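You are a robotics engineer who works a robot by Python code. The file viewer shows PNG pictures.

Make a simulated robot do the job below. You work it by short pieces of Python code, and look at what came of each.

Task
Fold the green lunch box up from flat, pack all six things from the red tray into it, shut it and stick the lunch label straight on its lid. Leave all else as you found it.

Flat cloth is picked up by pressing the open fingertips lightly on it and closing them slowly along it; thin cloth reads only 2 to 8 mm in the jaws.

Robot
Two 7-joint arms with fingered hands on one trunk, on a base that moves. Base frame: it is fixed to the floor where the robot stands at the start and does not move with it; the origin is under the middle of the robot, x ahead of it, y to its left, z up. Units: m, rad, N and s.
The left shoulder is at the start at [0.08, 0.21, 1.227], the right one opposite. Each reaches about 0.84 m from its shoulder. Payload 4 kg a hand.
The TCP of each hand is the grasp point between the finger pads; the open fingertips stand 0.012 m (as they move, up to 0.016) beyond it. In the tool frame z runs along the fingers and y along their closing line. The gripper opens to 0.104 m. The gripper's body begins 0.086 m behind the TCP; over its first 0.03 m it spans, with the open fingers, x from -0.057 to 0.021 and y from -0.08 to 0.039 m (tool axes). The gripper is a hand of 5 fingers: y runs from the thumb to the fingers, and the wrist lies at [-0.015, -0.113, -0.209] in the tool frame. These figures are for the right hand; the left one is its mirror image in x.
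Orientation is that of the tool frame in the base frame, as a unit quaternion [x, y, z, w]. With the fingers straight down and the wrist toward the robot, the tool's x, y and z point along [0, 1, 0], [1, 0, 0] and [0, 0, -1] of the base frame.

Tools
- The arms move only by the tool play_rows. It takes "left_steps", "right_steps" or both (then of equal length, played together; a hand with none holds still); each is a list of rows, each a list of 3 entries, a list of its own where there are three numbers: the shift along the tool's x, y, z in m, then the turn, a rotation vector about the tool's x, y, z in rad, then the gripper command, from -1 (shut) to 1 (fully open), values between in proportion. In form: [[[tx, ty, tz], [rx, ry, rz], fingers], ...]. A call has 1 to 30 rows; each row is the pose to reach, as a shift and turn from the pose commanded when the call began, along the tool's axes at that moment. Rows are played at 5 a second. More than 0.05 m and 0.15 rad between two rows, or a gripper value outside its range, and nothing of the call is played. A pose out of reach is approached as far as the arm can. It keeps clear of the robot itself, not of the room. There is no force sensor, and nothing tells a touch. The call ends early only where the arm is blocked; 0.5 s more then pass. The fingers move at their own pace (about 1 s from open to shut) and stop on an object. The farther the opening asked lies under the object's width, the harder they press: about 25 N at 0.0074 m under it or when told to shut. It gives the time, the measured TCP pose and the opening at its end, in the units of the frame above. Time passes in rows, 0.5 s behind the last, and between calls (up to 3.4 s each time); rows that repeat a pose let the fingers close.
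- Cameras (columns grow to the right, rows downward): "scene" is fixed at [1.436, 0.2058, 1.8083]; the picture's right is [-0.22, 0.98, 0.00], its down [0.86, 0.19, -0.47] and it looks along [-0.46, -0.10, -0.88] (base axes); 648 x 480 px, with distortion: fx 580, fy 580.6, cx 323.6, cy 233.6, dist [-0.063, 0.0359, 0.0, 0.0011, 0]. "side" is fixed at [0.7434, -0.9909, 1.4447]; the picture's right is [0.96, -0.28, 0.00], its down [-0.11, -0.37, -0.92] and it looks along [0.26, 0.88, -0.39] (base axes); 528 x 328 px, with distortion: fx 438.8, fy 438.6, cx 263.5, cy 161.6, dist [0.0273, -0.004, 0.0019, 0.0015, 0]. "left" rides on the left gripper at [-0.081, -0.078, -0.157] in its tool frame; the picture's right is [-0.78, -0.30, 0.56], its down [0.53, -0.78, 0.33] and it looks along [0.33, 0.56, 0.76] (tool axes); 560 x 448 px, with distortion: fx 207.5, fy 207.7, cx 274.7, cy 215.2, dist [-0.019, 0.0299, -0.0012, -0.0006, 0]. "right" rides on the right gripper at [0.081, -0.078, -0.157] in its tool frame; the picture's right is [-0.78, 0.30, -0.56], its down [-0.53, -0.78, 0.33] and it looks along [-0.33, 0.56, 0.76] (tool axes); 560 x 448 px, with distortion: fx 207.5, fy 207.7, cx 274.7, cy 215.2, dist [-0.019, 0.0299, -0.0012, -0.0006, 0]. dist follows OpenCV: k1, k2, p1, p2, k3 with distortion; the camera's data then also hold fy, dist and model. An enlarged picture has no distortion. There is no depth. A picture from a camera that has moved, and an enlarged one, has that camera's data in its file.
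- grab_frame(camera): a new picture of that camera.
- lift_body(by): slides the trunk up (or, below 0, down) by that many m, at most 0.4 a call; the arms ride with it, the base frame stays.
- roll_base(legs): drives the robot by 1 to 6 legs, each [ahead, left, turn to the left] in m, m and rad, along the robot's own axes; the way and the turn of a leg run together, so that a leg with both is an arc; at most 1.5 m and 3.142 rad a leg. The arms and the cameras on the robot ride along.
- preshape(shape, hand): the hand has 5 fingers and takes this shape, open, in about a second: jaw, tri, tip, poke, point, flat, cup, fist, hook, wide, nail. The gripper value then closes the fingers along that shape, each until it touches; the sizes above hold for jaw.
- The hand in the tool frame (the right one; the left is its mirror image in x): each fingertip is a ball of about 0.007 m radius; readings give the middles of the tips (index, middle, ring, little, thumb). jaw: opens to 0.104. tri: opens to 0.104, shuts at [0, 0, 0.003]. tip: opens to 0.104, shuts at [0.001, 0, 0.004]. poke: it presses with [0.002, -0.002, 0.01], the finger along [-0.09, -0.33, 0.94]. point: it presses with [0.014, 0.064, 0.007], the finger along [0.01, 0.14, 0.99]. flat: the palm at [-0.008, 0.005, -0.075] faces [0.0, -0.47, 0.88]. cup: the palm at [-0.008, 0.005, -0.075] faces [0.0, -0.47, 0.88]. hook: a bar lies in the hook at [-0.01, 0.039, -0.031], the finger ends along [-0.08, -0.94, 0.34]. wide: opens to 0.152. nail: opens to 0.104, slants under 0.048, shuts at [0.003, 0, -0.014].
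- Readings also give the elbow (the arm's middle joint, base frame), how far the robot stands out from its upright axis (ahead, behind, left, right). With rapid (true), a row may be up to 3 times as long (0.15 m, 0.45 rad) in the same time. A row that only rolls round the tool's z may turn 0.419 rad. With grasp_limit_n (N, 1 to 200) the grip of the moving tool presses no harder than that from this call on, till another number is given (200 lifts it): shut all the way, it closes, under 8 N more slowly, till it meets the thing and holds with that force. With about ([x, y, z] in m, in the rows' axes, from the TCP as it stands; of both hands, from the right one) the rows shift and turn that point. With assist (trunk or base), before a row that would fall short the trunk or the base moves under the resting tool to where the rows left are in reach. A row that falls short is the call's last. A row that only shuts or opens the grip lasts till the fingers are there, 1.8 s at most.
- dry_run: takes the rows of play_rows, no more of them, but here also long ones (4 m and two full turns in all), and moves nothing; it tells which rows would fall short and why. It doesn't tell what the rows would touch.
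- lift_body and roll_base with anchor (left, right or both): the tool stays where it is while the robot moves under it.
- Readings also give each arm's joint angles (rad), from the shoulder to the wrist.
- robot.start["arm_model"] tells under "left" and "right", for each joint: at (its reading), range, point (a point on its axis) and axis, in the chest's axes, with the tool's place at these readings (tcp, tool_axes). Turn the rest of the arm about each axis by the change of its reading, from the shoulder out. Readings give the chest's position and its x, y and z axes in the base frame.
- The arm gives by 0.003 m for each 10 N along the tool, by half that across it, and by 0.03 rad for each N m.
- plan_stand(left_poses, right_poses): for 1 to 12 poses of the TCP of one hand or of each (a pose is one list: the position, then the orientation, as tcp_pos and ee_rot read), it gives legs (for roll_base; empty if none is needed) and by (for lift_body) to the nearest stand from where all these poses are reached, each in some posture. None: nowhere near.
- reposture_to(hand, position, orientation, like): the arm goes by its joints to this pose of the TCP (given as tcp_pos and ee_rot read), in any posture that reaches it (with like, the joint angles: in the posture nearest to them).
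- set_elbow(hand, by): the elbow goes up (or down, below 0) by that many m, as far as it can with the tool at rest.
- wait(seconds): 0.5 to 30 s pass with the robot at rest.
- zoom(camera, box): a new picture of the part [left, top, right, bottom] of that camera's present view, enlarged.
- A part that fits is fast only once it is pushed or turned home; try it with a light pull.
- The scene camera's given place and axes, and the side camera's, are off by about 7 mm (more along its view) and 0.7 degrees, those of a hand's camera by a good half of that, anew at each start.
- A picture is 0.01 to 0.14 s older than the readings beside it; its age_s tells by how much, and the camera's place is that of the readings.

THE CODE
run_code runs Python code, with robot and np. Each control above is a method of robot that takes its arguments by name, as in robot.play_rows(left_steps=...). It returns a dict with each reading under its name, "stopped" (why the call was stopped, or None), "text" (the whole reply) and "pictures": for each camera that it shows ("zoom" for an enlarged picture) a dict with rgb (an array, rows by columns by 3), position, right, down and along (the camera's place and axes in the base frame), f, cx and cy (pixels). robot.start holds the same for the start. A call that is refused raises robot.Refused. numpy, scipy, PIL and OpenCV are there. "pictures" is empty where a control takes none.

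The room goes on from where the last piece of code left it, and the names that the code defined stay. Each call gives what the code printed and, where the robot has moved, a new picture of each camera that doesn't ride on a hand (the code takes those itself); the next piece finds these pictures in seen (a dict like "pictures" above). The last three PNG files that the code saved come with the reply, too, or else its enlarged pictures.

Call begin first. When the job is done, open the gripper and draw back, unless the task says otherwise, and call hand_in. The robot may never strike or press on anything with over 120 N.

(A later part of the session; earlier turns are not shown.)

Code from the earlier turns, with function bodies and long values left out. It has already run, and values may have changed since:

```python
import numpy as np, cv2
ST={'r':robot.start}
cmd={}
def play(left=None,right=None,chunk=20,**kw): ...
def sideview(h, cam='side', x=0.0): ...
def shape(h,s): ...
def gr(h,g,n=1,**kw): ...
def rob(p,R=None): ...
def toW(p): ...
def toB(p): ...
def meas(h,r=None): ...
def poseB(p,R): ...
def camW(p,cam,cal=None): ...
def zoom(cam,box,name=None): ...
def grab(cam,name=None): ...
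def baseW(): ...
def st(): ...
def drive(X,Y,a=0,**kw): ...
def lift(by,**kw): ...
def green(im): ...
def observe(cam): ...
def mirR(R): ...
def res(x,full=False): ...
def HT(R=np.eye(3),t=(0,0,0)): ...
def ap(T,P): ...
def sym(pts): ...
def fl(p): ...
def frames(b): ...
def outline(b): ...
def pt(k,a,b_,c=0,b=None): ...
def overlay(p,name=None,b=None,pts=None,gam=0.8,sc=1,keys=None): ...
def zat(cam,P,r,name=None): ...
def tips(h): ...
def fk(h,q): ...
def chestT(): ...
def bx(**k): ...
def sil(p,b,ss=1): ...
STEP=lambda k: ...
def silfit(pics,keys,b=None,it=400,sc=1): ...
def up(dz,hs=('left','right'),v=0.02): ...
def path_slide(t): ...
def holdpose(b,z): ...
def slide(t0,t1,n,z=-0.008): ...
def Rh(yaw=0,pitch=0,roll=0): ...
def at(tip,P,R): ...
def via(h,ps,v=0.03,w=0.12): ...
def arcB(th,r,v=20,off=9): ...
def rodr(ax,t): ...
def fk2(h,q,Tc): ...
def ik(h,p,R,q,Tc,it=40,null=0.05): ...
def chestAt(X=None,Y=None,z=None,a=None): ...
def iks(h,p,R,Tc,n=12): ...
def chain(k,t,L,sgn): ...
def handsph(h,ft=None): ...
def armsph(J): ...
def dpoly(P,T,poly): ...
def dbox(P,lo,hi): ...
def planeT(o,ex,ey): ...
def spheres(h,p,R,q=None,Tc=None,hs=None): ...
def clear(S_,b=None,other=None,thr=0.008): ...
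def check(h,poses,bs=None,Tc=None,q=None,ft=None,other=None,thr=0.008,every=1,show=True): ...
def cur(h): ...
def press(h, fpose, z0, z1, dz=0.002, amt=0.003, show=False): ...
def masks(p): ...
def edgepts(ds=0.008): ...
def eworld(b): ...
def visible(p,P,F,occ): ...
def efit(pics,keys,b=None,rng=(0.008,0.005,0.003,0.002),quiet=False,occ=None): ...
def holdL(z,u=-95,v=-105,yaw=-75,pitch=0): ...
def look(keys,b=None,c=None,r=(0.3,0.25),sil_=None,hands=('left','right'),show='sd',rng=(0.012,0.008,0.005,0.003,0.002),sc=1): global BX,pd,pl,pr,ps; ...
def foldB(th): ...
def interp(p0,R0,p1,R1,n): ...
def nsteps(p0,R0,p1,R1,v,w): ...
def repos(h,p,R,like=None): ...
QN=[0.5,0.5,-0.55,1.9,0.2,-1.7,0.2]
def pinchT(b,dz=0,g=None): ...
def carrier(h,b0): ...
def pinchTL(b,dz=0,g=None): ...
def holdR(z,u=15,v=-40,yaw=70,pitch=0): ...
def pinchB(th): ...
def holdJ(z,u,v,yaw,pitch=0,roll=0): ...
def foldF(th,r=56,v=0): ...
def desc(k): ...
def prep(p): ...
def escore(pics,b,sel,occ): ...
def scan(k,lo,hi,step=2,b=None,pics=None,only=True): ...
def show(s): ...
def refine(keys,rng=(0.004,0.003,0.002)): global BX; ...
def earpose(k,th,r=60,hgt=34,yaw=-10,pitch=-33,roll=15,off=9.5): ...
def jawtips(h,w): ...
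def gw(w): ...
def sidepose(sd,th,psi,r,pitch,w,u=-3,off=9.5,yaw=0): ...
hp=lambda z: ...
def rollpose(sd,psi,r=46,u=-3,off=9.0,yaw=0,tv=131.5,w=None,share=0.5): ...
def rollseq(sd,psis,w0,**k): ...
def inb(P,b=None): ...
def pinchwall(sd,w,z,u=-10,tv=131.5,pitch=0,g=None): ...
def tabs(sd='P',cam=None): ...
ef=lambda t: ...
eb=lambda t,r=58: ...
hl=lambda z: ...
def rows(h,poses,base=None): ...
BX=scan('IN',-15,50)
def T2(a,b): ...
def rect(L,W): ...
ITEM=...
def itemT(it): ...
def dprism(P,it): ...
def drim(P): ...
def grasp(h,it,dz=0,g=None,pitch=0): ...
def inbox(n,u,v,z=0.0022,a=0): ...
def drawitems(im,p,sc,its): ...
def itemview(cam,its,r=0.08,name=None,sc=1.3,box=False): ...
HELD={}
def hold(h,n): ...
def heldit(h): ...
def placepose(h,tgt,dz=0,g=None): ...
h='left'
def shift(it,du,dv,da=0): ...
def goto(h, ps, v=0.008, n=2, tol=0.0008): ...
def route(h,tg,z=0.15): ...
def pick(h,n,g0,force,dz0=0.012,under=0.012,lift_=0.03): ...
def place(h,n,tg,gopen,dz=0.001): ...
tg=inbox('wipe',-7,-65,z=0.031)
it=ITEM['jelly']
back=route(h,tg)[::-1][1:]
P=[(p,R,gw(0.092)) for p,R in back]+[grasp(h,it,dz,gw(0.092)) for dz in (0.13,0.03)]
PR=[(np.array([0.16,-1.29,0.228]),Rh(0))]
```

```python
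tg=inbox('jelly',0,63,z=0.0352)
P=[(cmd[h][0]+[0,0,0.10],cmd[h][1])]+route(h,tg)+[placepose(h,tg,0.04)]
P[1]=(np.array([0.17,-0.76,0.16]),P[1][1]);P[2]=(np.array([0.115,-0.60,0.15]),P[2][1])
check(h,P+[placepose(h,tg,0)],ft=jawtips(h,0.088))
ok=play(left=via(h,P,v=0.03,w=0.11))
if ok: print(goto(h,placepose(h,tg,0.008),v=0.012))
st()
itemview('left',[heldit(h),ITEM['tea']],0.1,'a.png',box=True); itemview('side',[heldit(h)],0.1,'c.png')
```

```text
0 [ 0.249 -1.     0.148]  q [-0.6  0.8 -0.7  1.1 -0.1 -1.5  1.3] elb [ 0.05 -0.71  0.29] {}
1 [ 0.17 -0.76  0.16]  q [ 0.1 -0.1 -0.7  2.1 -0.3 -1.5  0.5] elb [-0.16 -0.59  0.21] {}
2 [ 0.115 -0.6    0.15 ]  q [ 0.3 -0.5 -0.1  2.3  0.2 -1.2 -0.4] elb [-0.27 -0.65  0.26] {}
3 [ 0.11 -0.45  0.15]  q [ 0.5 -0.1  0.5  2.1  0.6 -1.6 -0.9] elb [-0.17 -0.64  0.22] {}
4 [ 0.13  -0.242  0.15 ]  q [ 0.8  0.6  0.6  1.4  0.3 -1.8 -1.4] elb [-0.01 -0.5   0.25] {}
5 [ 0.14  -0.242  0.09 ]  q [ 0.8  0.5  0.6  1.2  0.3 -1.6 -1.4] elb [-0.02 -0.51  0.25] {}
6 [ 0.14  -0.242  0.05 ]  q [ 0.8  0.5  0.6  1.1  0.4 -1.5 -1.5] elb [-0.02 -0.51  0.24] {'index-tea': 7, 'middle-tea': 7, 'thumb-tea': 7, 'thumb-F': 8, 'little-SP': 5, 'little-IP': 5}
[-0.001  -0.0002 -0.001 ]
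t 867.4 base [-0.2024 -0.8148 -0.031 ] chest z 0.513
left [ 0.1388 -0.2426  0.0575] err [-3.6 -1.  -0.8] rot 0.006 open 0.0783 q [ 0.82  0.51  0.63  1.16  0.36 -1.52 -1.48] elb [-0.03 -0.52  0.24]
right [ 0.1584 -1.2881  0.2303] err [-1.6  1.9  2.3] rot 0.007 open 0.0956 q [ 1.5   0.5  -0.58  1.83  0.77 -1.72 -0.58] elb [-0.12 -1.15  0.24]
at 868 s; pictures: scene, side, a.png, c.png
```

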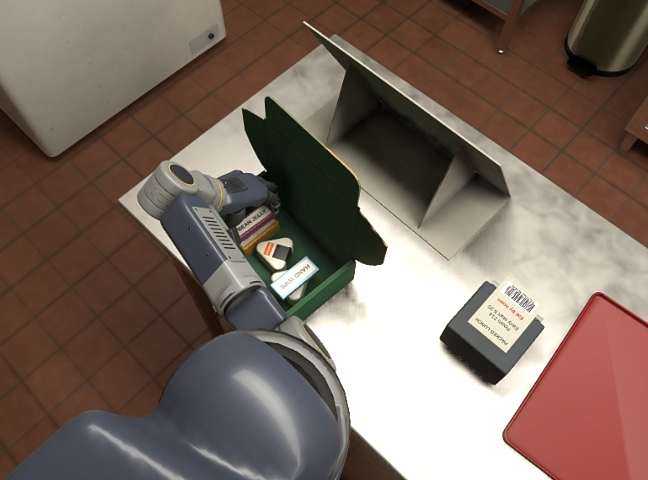

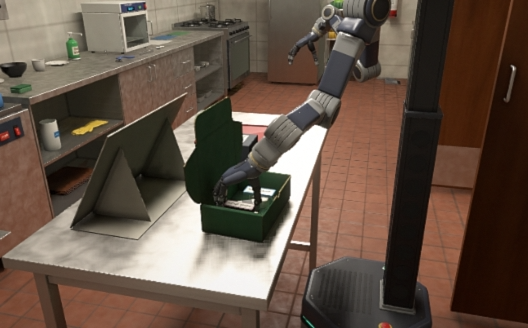

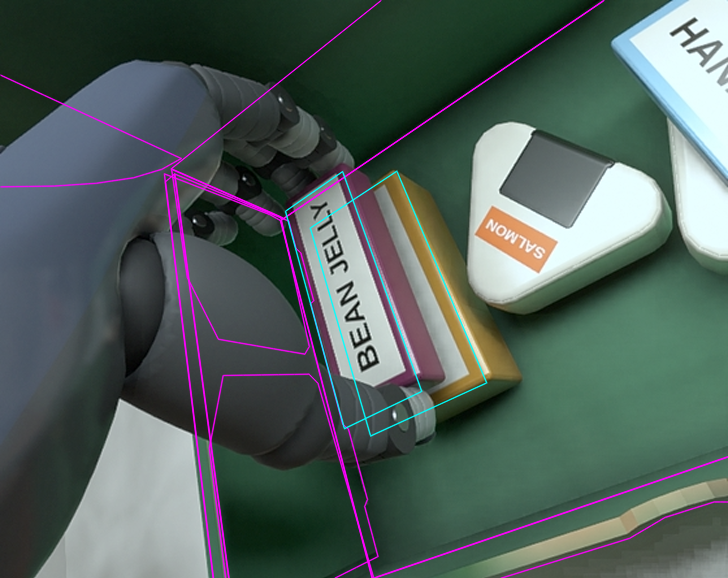

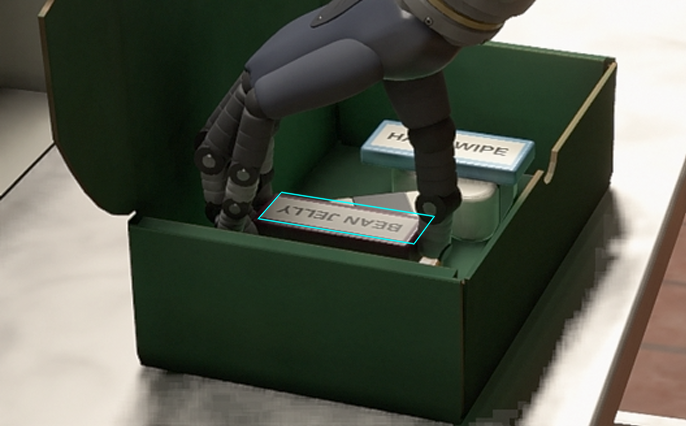

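```python
place(h,'jelly',tg,gw(0.088),0.0005)
itemview('left',[tg,ITEM['wipe']],0.12,'a.png')
it=ITEM['radish']; it['gx']=0.005; it['d']=0.009
back=route(h,tg)[::-1][1:]
P=[(p,R,gw(0.08)) for p,R in back]+[(np.array([0.33,-0.90,0.2]),Rh(0),gw(0.08))]
q=check(h,[cmd[h]]+P,ft=jawtips(h,0.08),other=cur('right'))
for z in (0.39,0.37):
    check(h,[(np.array([0.33,-0.90,0.2+z-0.513]),Rh(0)),grasp(h,it,0.05),grasp(h,it,0)],ft=jawtips(h,0.08),Tc=chestAt(z=z),q=q)
```

```text
[0.0034 0.0003 0.0004]
0 [ 0.135 -0.242  0.155]  q [ 0.8  0.6  0.6  1.4  0.3 -1.8 -1.3] elb [-0.01 -0.5   0.26] {}
1 [ 0.11 -0.45  0.15]  q [ 0.4 -0.1  0.5  2.1  0.6 -1.6 -0.9] elb [-0.17 -0.63  0.22] {}
2 [ 0.125 -0.6    0.15 ]  q [ 0.2 -0.4  0.   2.3  0.2 -1.2 -0.3] elb [-0.26 -0.63  0.25] {}
3 [ 0.2  -0.76  0.16]  q [-0.1  0.  -0.5  2.  -0.3 -1.5  0.5] elb [-0.13 -0.59  0.21] {}
4 [ 0.33 -0.9   0.2 ]  q [-0.4  0.7 -0.5  1.3 -0.1 -1.5  0.8] elb [ 0.06 -0.66  0.28] {}
0 [ 0.33  -0.9    0.077]  q [-0.4  0.7 -0.5  1.3 -0.1 -1.5  0.8] elb [ 0.06 -0.66  0.16] {}
1 [ 0.421 -0.97   0.067]  q [-0.6  1.2 -0.5  0.5 -0.1 -1.2  1. ] elb [ 0.1  -0.74  0.25] {}
2 [ 0.421 -0.97   0.017]  q [-0.6  1.1 -0.5  0.3 -0.1 -1.1  1. ] elb [ 0.1  -0.75  0.25] {'index-table': 6, 'middle-table': 5, 'thumb-table': 7}
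0 [ 0.33  -0.9    0.057]  q [-0.4  0.7 -0.5  1.3 -0.1 -1.5  0.8] elb [ 0.06 -0.66  0.14] {}
1 [ 0.421 -0.97   0.067]  q [-0.6  1.2 -0.5  0.5 -0.1 -1.2  1. ] elb [ 0.11 -0.74  0.24] {}
2 [ 0.421 -0.97   0.017]  q [-0.6  1.1 -0.5  0.4 -0.1 -1.1  1. ] elb [ 0.1  -0.75  0.23] {'index-table': 6, 'middle-table': 5, 'thumb-table': 7}
at 874 s; pictures: scene, side, a.png
```

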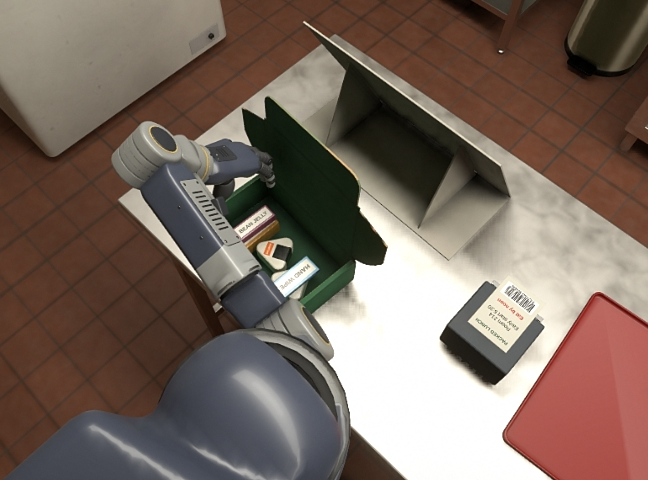

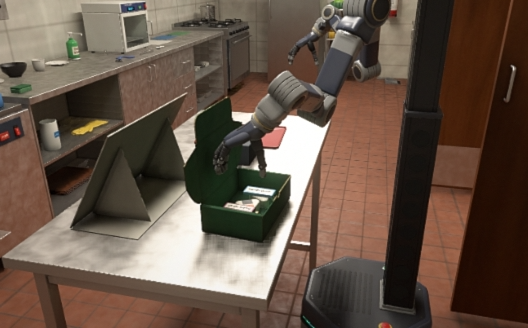

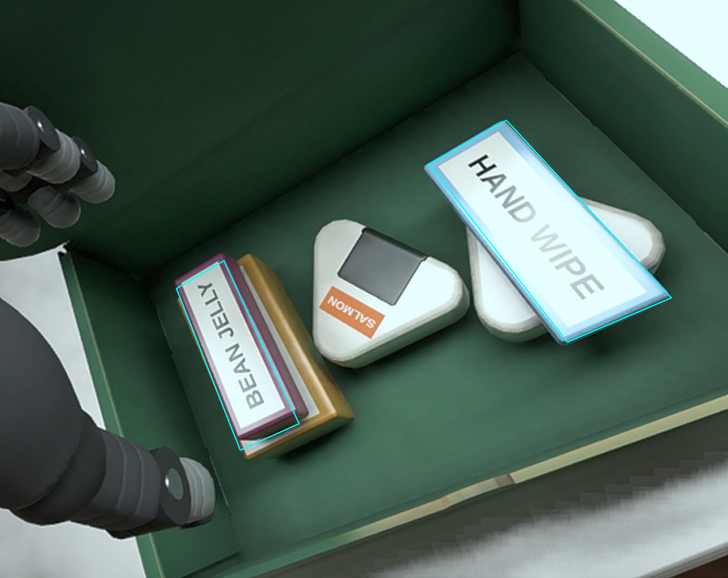

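```python
P=[(p,R,gw(0.08)) for p,R in back]+[(np.array([0.40,-0.955,0.22]),Rh(4),gw(0.08))]
play(left=via(h,P,v=0.035)); lift(-0.13)
play(left=via(h,[grasp(h,it,0.03,gw(0.078))],v=0.015)); st()
itemview('left',[it],0.08,'a.png'); itemview('right',[it],0.09,'b.png')
```

```text
t 886.7 base [-0.2024 -0.8148 -0.031 ] chest z 0.383
left [ 0.4219 -0.9696  0.0471] err [1.2 0.  0.1] rot 0.006 open 0.0762 q [-0.58  1.13 -0.48  0.49 -0.1  -1.18  0.99] elb [ 0.1  -0.74  0.24]
right [ 0.1584 -1.2897  0.1002] err [-0.3  0.4 -0.4] rot 0.002 open 0.0956 q [ 1.5   0.5  -0.59  1.83  0.78 -1.71 -0.58] elb [-0.13 -1.15  0.11]
at 887 s; pictures: scene, side, a.png, b.png
```

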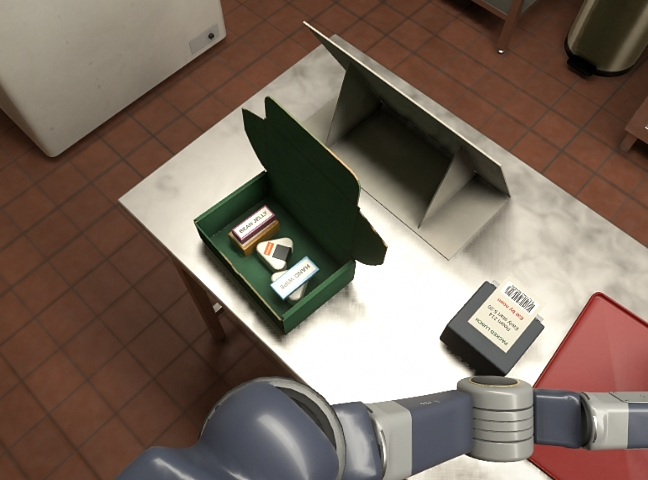

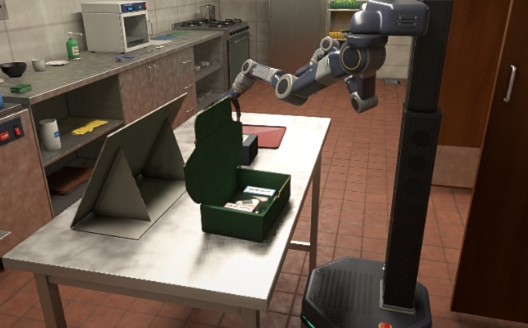

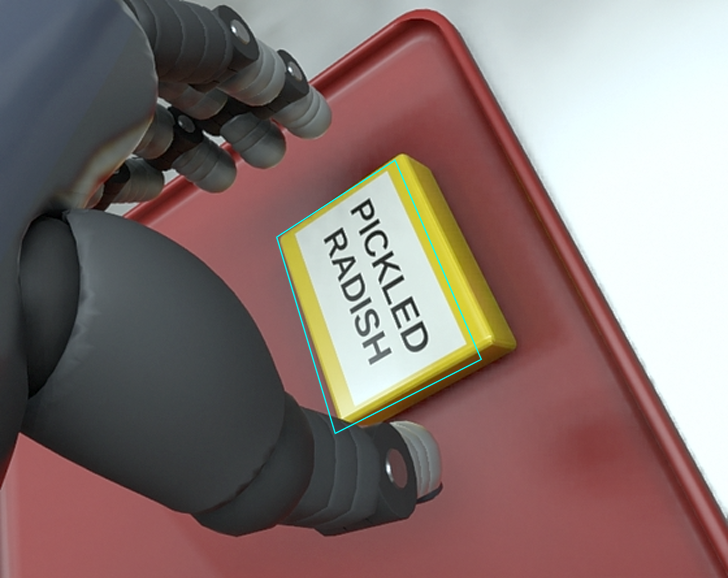

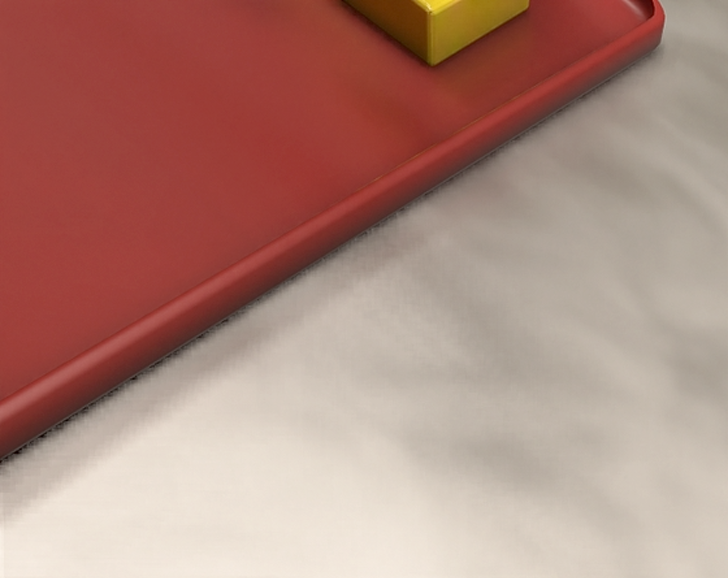

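```python
shift(it,1.5,-1.2); it['gx']=0.004; it['d']=0.009
pick('left','radish',gw(0.078),9,dz0=0.016,under=0.010,lift_=0.025)
itemview('left',[heldit(h)],0.08,'a.png')
```

```text
[ 0.0002 -0.0001  0.0002]
[ 0.0002  0.0008 -0.0008] [12.5 11.9 16.  32.3 13.6]
(0.0547, [[-0.0059, 0.0335, 0.0038], [0.01, 0.035, 0.0042], [0.0282, 0.0338, 0.0011], [0.0417, 0.0309, -0.012], [0.0001, -0.036, 0.0034]])
[[ 0.0035  1.      0.0023  0.003 ]
 [ 1.     -0.0035  0.0038 -0.0002]
 [ 0.0038  0.0023 -1.      0.0135]
 [ 0.      0.      0.      1.    ]]
0.0547
at 894 s; pictures: scene, side, a.png
```

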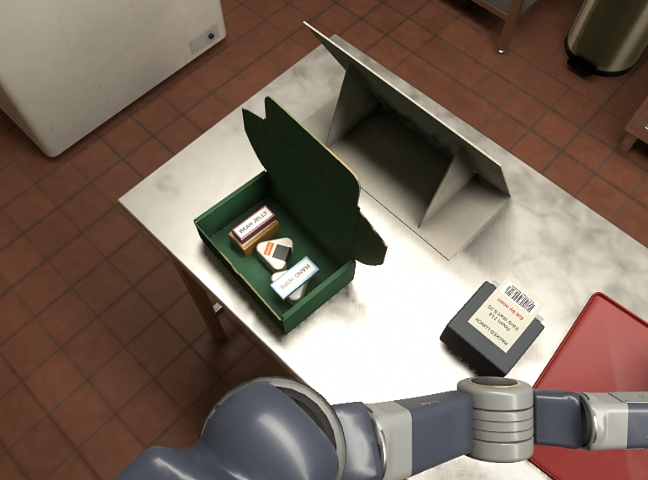

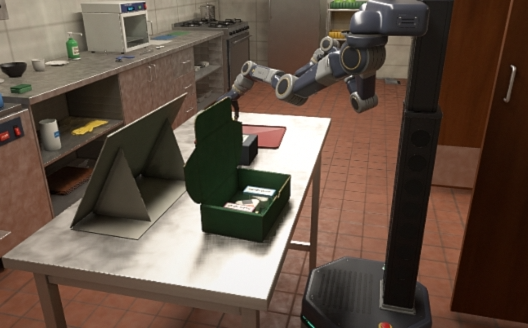

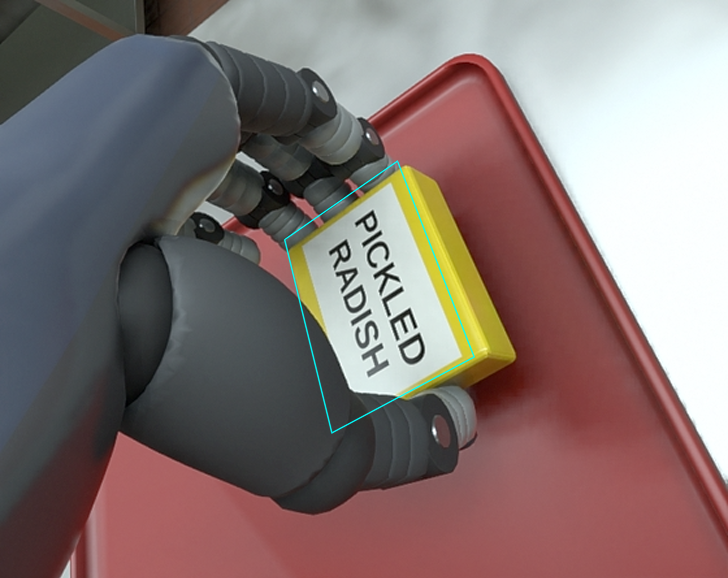

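```python
HELD[h][1][0,3]-=0.002; HELD[h][1][1,3]-=0.001
lift(0.13)
tg=inbox('radish',2,-2,z=0.031)
P=route(h,tg)+[placepose(h,tg,0.04)]
P[0]=(np.array([0.19,-0.78,0.165]),P[0][1]);P[1]=(np.array([0.115,-0.60,0.15]),P[1][1])
check(h,[cmd[h]]+P+[placepose(h,tg,0)],ft=jawtips(h,0.068))
ok=play(left=via(h,P,v=0.03,w=0.11))
if ok: print(goto(h,placepose(h,tg,0.008),v=0.012))
st()
itemview('left',[heldit(h),ITEM['salmon']],0.1,'a.png'); itemview('side',[heldit(h)],0.1,'c.png')
```

```text
0 [ 0.421 -0.969  0.17 ]  q [-0.6  1.1 -0.5  0.4 -0.1 -1.1  1. ] elb [ 0.1  -0.74  0.37] {}
1 [ 0.19  -0.78   0.165]  q [-0.1  0.1 -0.6  2.  -0.3 -1.5  0.5] elb [-0.12 -0.59  0.21] {}
2 [ 0.115 -0.6    0.15 ]  q [ 0.3 -0.5 -0.   2.3  0.2 -1.2 -0.3] elb [-0.27 -0.64  0.25] {}
3 [ 0.11 -0.45  0.15]  q [ 0.4 -0.1  0.5  2.1  0.6 -1.6 -0.9] elb [-0.17 -0.63  0.22] {}
4 [ 0.127 -0.305  0.15 ]  q [ 0.7  0.4  0.7  1.6  0.4 -1.8 -1.3] elb [-0.03 -0.55  0.23] {}
5 [ 0.137 -0.305  0.085]  q [ 0.6  0.4  0.7  1.5  0.4 -1.6 -1.3] elb [-0.04 -0.57  0.23] {}
6 [ 0.137 -0.305  0.045]  q [ 0.6  0.3  0.7  1.4  0.4 -1.5 -1.4] elb [-0.05 -0.57  0.22] {'little-jelly': 5, 'index-salmon': 4, 'middle-salmon': 3}
[-0.0001  0.0004  0.001 ]
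t 909.3 base [-0.2024 -0.8148 -0.031 ] chest z 0.512
left [ 0.137  -0.3044  0.0535] err [ 0.7 -1.9 -0.5] rot 0.005 open 0.0537 q [ 0.62  0.31  0.7   1.39  0.44 -1.51 -1.38] elb [-0.05 -0.57  0.22]
right [ 0.1606 -1.2883  0.2301] err [0.9 0.9 0.5] rot 0.0 open 0.0956 q [ 1.5   0.51 -0.59  1.83  0.78 -1.71 -0.58] elb [-0.13 -1.15  0.24]
at 910 s; pictures: scene, side, a.png, c.png
```

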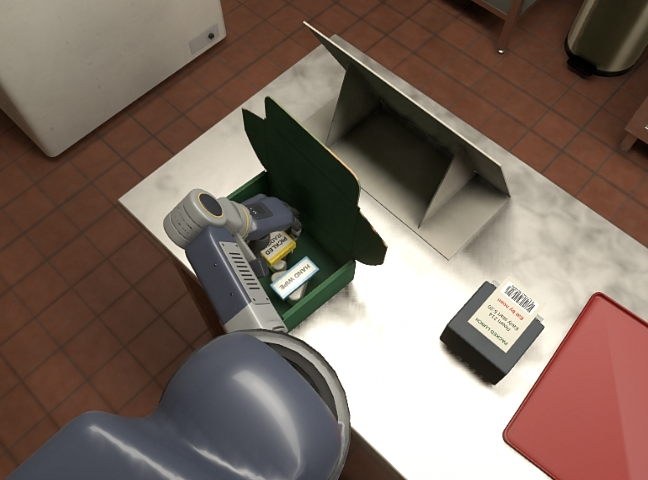

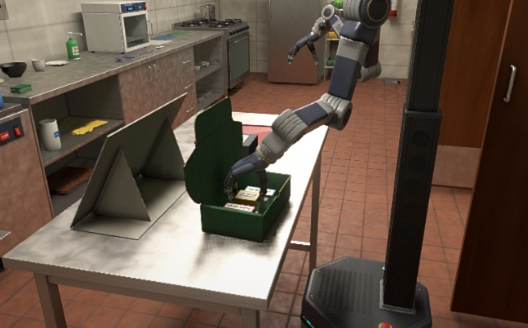

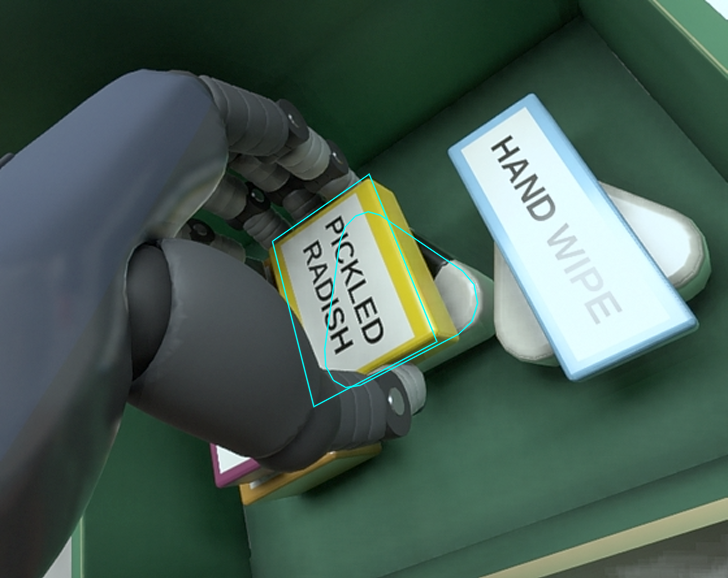

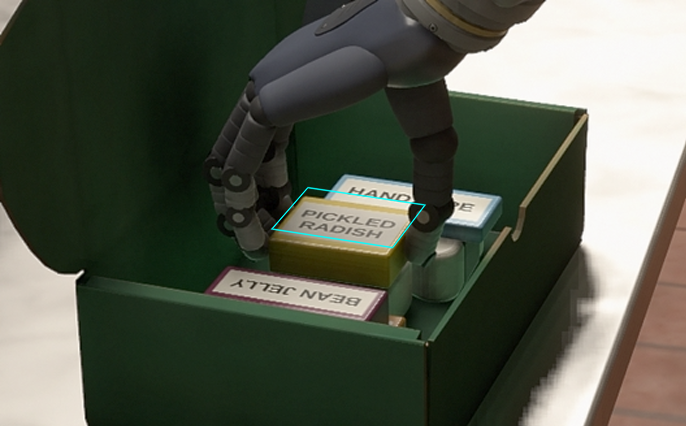

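```python
place(h,'radish',tg,gw(0.068),0.001)
its=list(ITEM.values())
itemview('left',its,0.13,'a.png'); 
play(left=via(h,[(np.array([0.10,-0.47,0.16]),Rh(-5),gw(0.068)),(np.array([0.115,-0.60,0.16]),Rh(-5),gw(0.068))],v=0.03))
look(['x','y','a','L','T','DP','DN','F'],show='sd'); print({k:round(v,4) for k,v in BX.items()})
```

```text
[ 0.0012  0.0003 -0.0015]
edge {'x': 0.1344, 'y': -0.3012, 'a': -4.7, 'L': -0.1, 'T': 2.6, 'DP': 0.6, 'DN': 0.6, 'F': 87.2} n 1129 med 0.26
{'x': 0.1344, 'y': -0.3012, 'a': -4.663, 'z': 0, 'rx': 0, 'ry': 0, 'F': 87.2066, 'B': 87.5046, 'FP': 90, 'FN': 90, 'BP': 90, 'BN': 90, 'OP': 90, 'ON': 90, 'SP': 88, 'SN': 88, 'IP': 91, 'IN': 91, 'L': -0.0968, 'DP': 0.6179, 'DN': 0.5835, 'T': 2.5893}
at 920 s; pictures: scene, side, a.png, s.png, d.png
```

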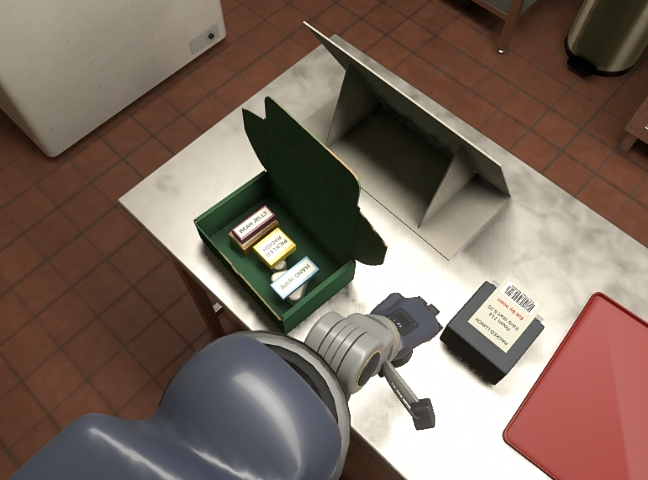

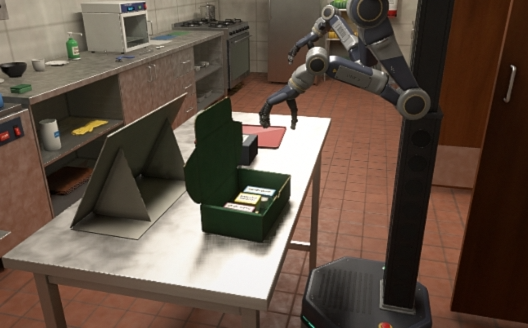

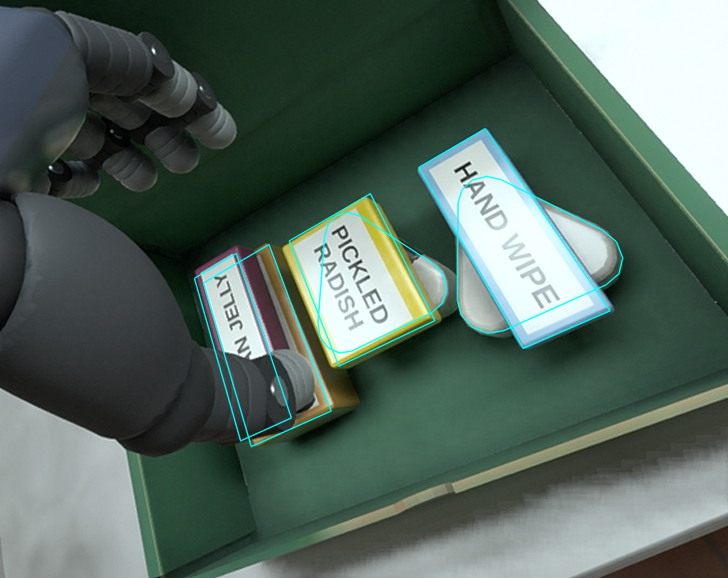

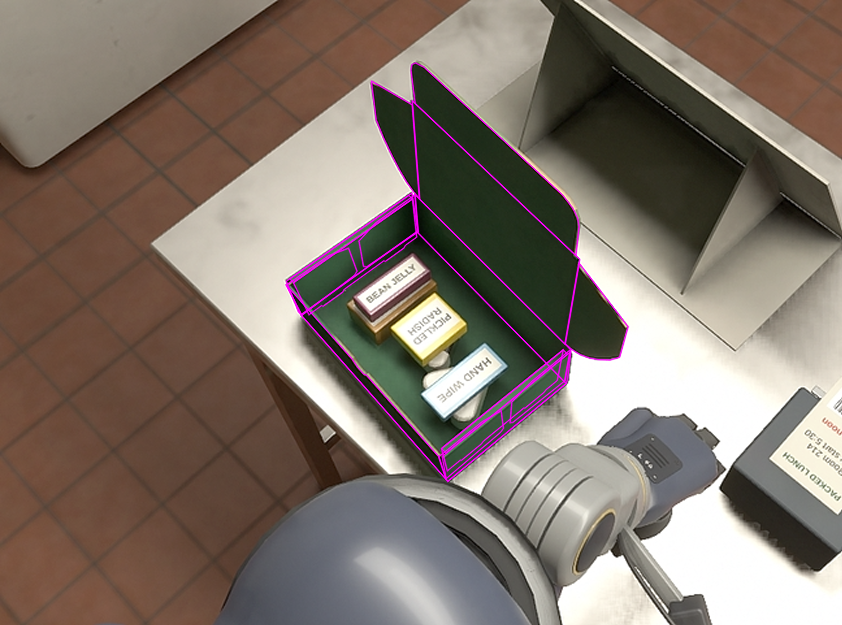

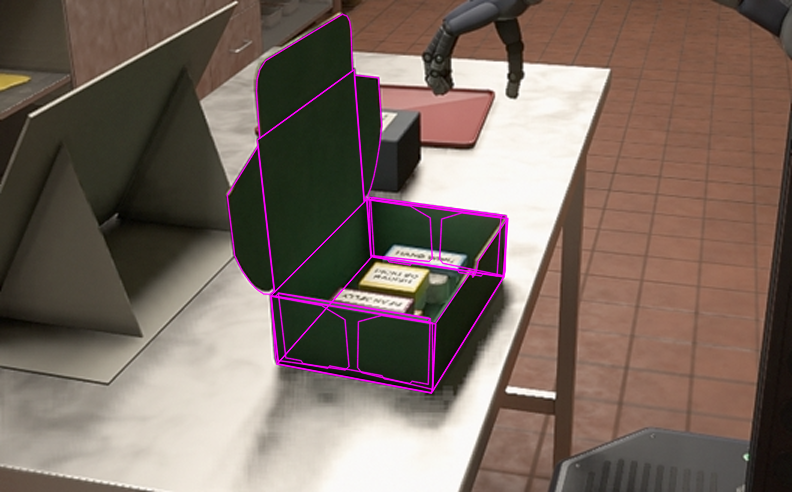

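```python
def flapP(k,phi,r=30,bb=45,tau=45,lead=0,back=0,b=None,g=None,c=0):
    b=dict(b or BX); b[k]=phi; F=frames(b)[k]; s=1 if k=='DN' else -1
    P=ap(F,np.array([r,s*bb,c])/1000); b[k]=phi+lead; F=frames(b)[k]
    y=-F[:3,2]; z=-(np.cos(np.radians(tau))*s*F[:3,1]+np.sin(np.radians(tau))*F[:3,0]); R=np.c_[np.cross(y,z),y,z]
    p,R=at([0,0,0.003],P-z*back,R); return (p,R,g)
for X,Y,z in ((-0.36,-0.28,0.55),):
  Tc=chestAt(X=X,Y=Y,z=z)
  for h,k in (('right','DN'),('left','DP')):
    print(h)
    q=np.array(QN[h]) if isinstance(QN,dict) else np.array(QN)
    q=check(h,[flapP(k,0,back=0.08),flapP(k,0)],ft=jawtips(h,0.04),Tc=Tc,q=q)
    phis=[0,30,60,90,110,130]
    check(h,[flapP(k,f) for f in phis],bs=[bx(**{k:f}) for f in phis],ft=jawtips(h,0.002),Tc=Tc,q=q)
```

```text
right
0 [ 0.208 -0.509  0.254]  q [ 0.6  0.5 -0.2  1.4  0.9 -1.4  0.1] elb [-0.17 -0.57  0.28] {}
1 [ 0.21  -0.452  0.198]  q [ 0.5  0.4 -0.3  1.4  0.9 -1.2  0.1] elb [-0.2  -0.54  0.27] {}
0 [ 0.21  -0.452  0.198]  q [ 0.5  0.4 -0.3  1.4  0.9 -1.2  0.1] elb [-0.2  -0.54  0.27] {'index-DN': -2, 'middle-DN': -1, 'ring-DN': -1, 'little-DN': 3, 'thumb-DN': -1}
1 [ 0.194 -0.447  0.198]  q [ 0.4  0.1 -0.3  1.7  0.2 -0.9  0.8] elb [-0.27 -0.5   0.25] {'index-DN': -2, 'middle-DN': -1, 'ring-DN': -1, 'little-DN': 3, 'thumb-DN': -1}
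2 [ 0.184 -0.434  0.199]  q [ 0.1  0.1 -0.5  1.7 -0.6 -1.1  1.8] elb [-0.27 -0.5   0.25] {'index-DN': -2, 'middle-DN': -1, 'ring-DN': -1, 'little-DN': 3, 'thumb-DN': -1}
3 [ 0.181 -0.418  0.199]  q [-0.2  0.4 -0.5  1.4 -0.8 -1.7  2.4] elb [-0.18 -0.48  0.27] {'index-DN': -2, 'middle-DN': -1, 'ring-DN': -1, 'little-DN': 3, 'thumb-DN': -1}
4 [ 0.184 -0.407  0.199]  q [-0.5  0.6 -0.1  1.1 -0.9 -1.9  2.7] elb [-0.15 -0.41  0.29] {'index-DN': -2, 'middle-DN': -1, 'ring-DN': -1, 'little-DN': 3, 'thumb-DN': -1}
5 [ 0.19  -0.398  0.199]  q [-0.8  1.   0.7  0.5 -1.5 -1.8  3. ] elb [-0.12 -0.32  0.37] {'thumb-L': 3, 'index-DN': -2, 'middle-DN': -1, 'ring-DN': -1, 'little-DN': 3, 'thumb-DN': -1, 'thumb-T': 6}
left
0 [ 0.241 -0.108  0.254]  q [ 0.5  0.7 -0.3  1.2  1.  -1.3  0. ] elb [-0.13  0.01  0.3 ] {}
1 [ 0.234 -0.164  0.198]  q [ 0.4  0.5 -0.3  1.2  0.9 -1.1  0. ] elb [-0.16 -0.01  0.28] {}
0 [ 0.234 -0.164  0.198]  q [ 0.4  0.5 -0.3  1.2  1.  -1.1  0. ] elb [-0.16 -0.01  0.28] {'index-DP': -2, 'middle-DP': -1, 'ring-DP': -1, 'little-DP': 3, 'thumb-DP': -1}
1 [ 0.217 -0.167  0.198]  q [ 0.3  0.2 -0.4  1.6  0.3 -0.9  0.7] elb [-0.23 -0.05  0.25] {'index-DP': -2, 'middle-DP': -1, 'ring-DP': -1, 'little-DP': 3, 'thumb-DP': -1}
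2 [ 0.205 -0.178  0.199]  q [-0.   0.2 -0.4  1.6 -0.5 -1.1  1.7] elb [-0.24 -0.06  0.25] {'index-DP': -2, 'middle-DP': -1, 'ring-DP': -1, 'little-DP': 3, 'thumb-DP': -1}
3 [ 0.199 -0.194  0.199]  q [-0.3  0.4 -0.4  1.4 -0.8 -1.6  2.4] elb [-0.18 -0.1   0.27] {'index-DP': -2, 'middle-DP': -1, 'ring-DP': -1, 'little-DP': 3, 'thumb-DP': -1}
4 [ 0.2   -0.205  0.199]  q [-0.6  0.7 -0.2  1.  -0.8 -1.8  2.7] elb [-0.14 -0.16  0.3 ] {'index-DP': -2, 'middle-DP': -1, 'ring-DP': -1, 'little-DP': 3, 'thumb-DP': -1}
5 [ 0.205 -0.215  0.199]  q [-0.8  1.   0.7  0.4 -1.4 -1.8  3. ] elb [-0.11 -0.26  0.39] {'thumb-L': 3, 'index-DP': -2, 'middle-DP': -1, 'ring-DP': -1, 'little-DP': 3, 'thumb-DP': -1, 'thumb-T': 6}
at 920 s; pictures: none, as the robot has not moved
```

```python
lift(0.04)
drive(-0.29,-0.80); drive(-0.35,-0.24); st()
print(ST['r']['stands out'])
h='right';k='DN'
q=check(h,[cmd[h],flapP(k,0,back=0.08),flapP(k,0)],ft=jawtips(h,0.04),other=cur('left'))
phis=[0,30,60,90,110,125]
check(h,[flapP(k,f) for f in phis],bs=[bx(**{k:f}) for f in phis],ft=jawtips(h,0.002),q=q,other=cur('left'))
```

```text
base [-0.29   -0.8011 -0.2029] [0.436, 0.27, 0.283, 0.54]
base [-0.3537 -0.2333  0.4274] [0.438, 0.27, 0.28, 0.542]
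t 928.5 base [-0.3537 -0.2333  0.4274] chest z 0.552
left [-0.0373 -0.0223  0.2012] err [0. 0. 0.] rot 0.0 open 0.0679 q [ 0.15 -0.45  0.05  2.36  0.2  -1.28 -0.27] elb [-0.42 -0.05  0.29]
right [ 0.0115 -0.7113  0.2696] err [0. 0. 0.] rot 0.0 open 0.0956 q [ 1.5   0.5  -0.58  1.83  0.78 -1.71 -0.58] elb [-0.27 -0.57  0.28]
[0.438, 0.27, 0.28, 0.542]
0 [ 0.011 -0.711  0.27 ]  q [ 1.5  0.5 -0.6  1.8  0.8 -1.7 -0.6] elb [-0.27 -0.58  0.28] {}
1 [ 0.208 -0.509  0.254]  q [ 0.9  0.6 -0.5  1.3  1.1 -1.3  0.1] elb [-0.18 -0.57  0.3 ] {}
2 [ 0.21  -0.452  0.198]  q [ 0.8  0.5 -0.6  1.3  1.  -1.2  0. ] elb [-0.2  -0.54  0.28] {}
0 [ 0.21  -0.452  0.198]  q [ 0.8  0.5 -0.6  1.3  1.  -1.2  0. ] elb [-0.2  -0.54  0.28] {'index-DN': -2, 'middle-DN': -1, 'ring-DN': -1, 'little-DN': 3, 'thumb-DN': -1}
1 [ 0.194 -0.447  0.198]  q [ 0.8  0.1 -0.6  1.7  0.4 -0.9  0.7] elb [-0.27 -0.47  0.25] {'index-DN': -2, 'middle-DN': -1, 'ring-DN': -1, 'little-DN': 3, 'thumb-DN': -1}
2 [ 0.184 -0.434  0.199]  q [ 0.6  0.  -0.8  1.8 -0.5 -1.   1.7] elb [-0.28 -0.46  0.25] {'index-DN': -2, 'middle-DN': -1, 'ring-DN': -1, 'little-DN': 3, 'thumb-DN': -1}
3 [ 0.181 -0.418  0.199]  q [ 0.2  0.4 -0.8  1.5 -0.7 -1.7  2.4] elb [-0.19 -0.48  0.27] {'index-DN': -2, 'middle-DN': -1, 'ring-DN': -1, 'little-DN': 3, 'thumb-DN': -1}
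4 [ 0.184 -0.407  0.199]  q [-0.3  0.5 -0.3  1.2 -0.8 -1.9  2.6] elb [-0.14 -0.41  0.28] {'index-DN': -2, 'middle-DN': -1, 'ring-DN': -1, 'little-DN': 3, 'thumb-DN': -1}
5 [ 0.188 -0.4    0.199]  q [-0.6  0.7  0.2  0.9 -1.1 -1.9  2.8] elb [-0.13 -0.34  0.31] {'thumb-L': 7, 'index-DN': -2, 'middle-DN': -1, 'ring-DN': -1, 'little-DN': 3, 'thumb-DN': -1}
at 929 s; pictures: scene, side
```

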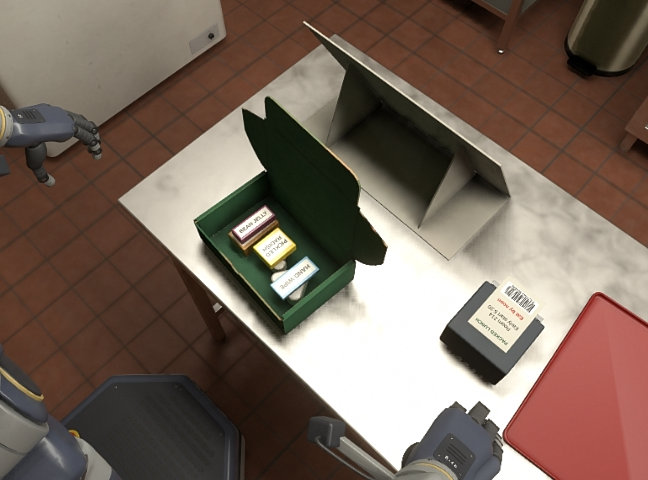

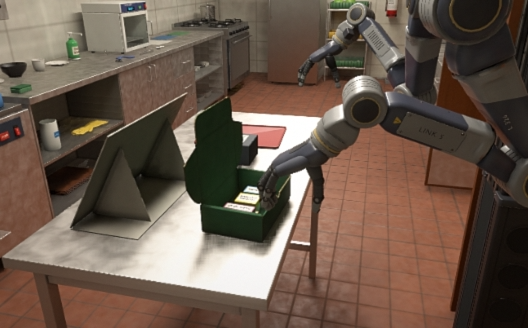

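```python
PL=[(np.array([-0.03,0.05,0.27]),Rh(-55,10))]
check('left',[cmd['left']]+PL)
play(left=via('left',PL,v=0.03),right=via('right',[flapP(k,0,back=0.09,g=gw(0.04))],v=0.03))
play(right=via('right',[flapP(k,0,back=0.05,g=gw(0.04))],v=0.015))
look(['x','y','a','L','T','DP','DN'],show='sdr'); st()
```

```text
0 [-0.037 -0.022  0.201]  q [ 0.1 -0.4  0.   2.4  0.2 -1.3 -0.3] elb [-0.42 -0.05  0.29] {}
1 [-0.03  0.05  0.27]  q [ 1.6  0.3 -0.8  2.   1.2 -2.  -1.1] elb [-0.29  0.05  0.26] {}
edge {'x': 0.1345, 'y': -0.3008, 'a': -4.6, 'L': 0.0, 'T': 2.2, 'DP': 0.9, 'DN': 0.3} n 2027 med 0.33
t 936.1 base [-0.3538 -0.2331  0.4274] chest z 0.551
left [-0.0298  0.051   0.2681] err [ 0.2  1.  -1.9] rot 0.005 open 0.0679 q [-1.16 -0.83  1.61  2.02  1.58 -1.45 -0.99] elb [-0.38  0.17  0.35]
right [ 0.2093 -0.4857  0.2333] err [0.5 2.  0.4] rot 0.003 open 0.0409 q [ 0.85  0.54 -0.54  1.34  1.06 -1.28  0.05] elb [-0.19 -0.56  0.28]
at 936 s; pictures: scene, side, s.png, d.png, r.png
```

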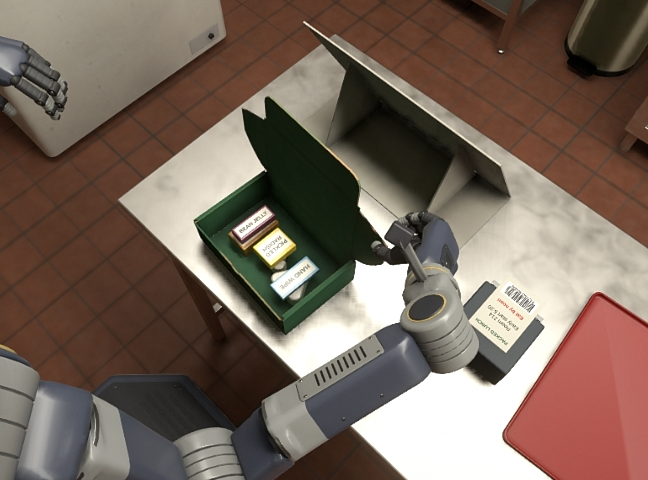

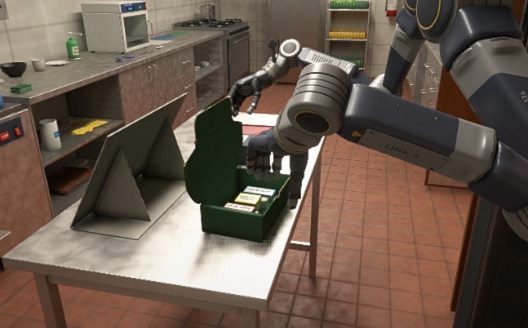

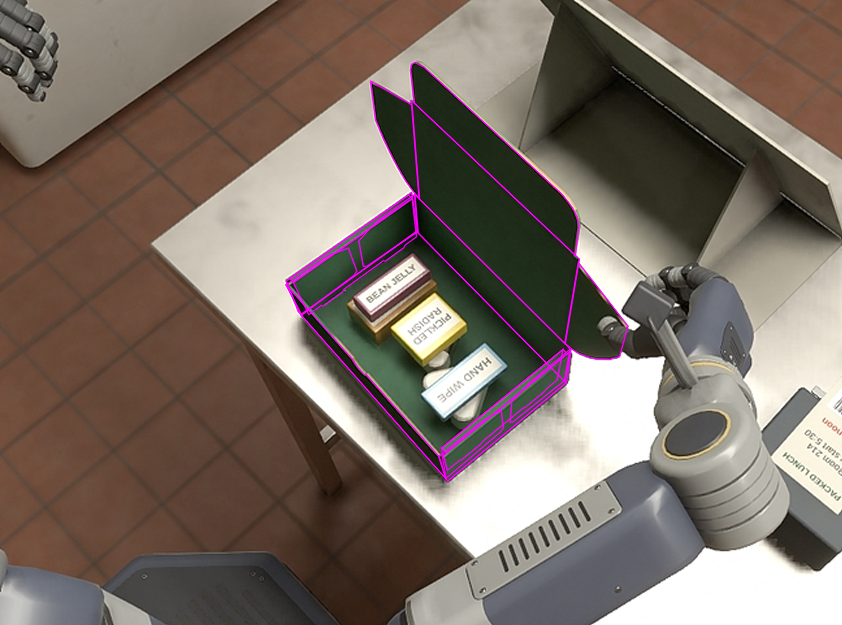

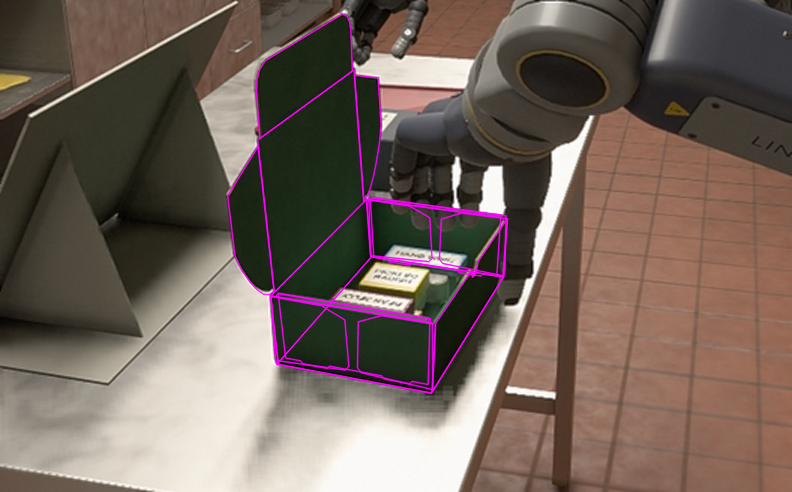

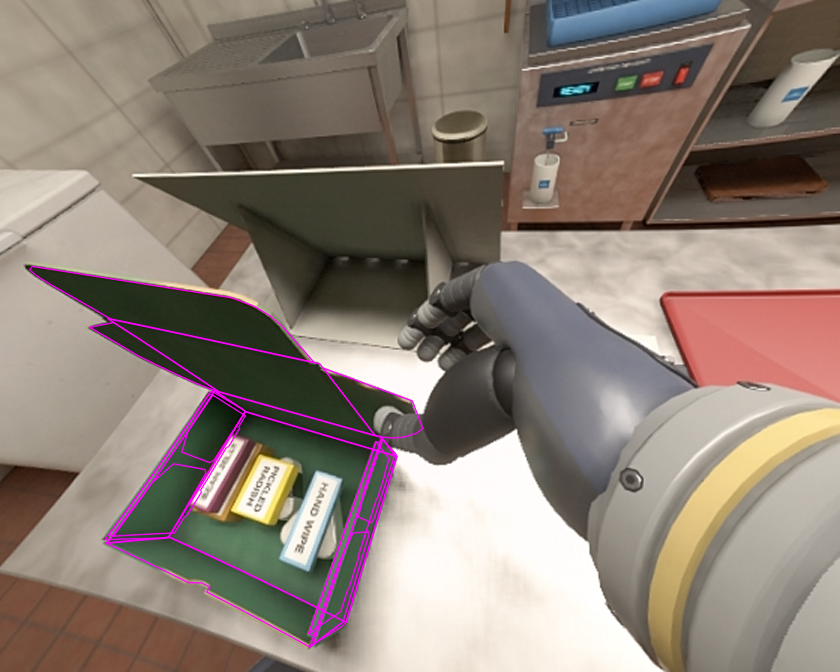

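```python
B0=dict(BX)
print(goto('right',flapP(k,0,g=gw(0.04)),v=0.012))
print(gr('right',gw(0.012))); print(gr('right',-1,1,grasp_limit_n=20))
play(right=via('right',[flapP(k,f,b=B0) for f in range(5,36,5)],v=0.02,w=0.09)); st(); print(ST['r']['right_fingertips'])
BX['DN']=30; scan('DN',0,50); look(['x','y','a','L','T','DP','DN'],show='sdr')
```

```text
[-0.0005 -0.0015 -0.0012]
(0.0128, [[0.0061, 0.0098, 0.0031], [-0.0109, 0.0117, 0.0031], [-0.027, 0.0135, 0.0013], [-0.0431, 0.0148, -0.0121], [0.0011, -0.007, 0.0013]])
(0.0, [[0.0059, 0.006, 0.004], [-0.0108, 0.0055, 0.0046], [-0.0275, 0.0043, -0.0004], [-0.043, 0.0042, -0.0121], [0.0003, -0.0061, 0.002]])
t 944.0 base [-0.3538 -0.2331  0.4274] chest z 0.553
left [-0.0299  0.0512  0.268 ] err [ 0.1  1.2 -2. ] rot 0.005 open 0.0679 q [-1.16 -0.83  1.61  2.02  1.58 -1.45 -0.99] elb [-0.38  0.17  0.35]
right [ 0.1919 -0.4433  0.1983] err [-0.3  1.2 -0.1] rot 0.008 open 0.0 q [ 0.72  0.07 -0.57  1.76  0.25 -0.9   0.78] elb [-0.28 -0.45  0.25]
[[0.0059, 0.006, 0.004], [-0.0113, 0.0072, 0.003], [-0.0275, 0.0066, 0.0014], [-0.043, 0.0042, -0.0121], [-0.0008, -0.0061, 0.0014]]
scan DN 0.0 score 0.62 next 0.46 at 10
edge {'x': 0.1296, 'y': -0.2934, 'a': -7.7, 'L': -3.4, 'T': 1.1, 'DP': 0.8, 'DN': 21.8} n 1597 med 0.36
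at 944 s; pictures: scene, side, s.png, d.png, r.png
```

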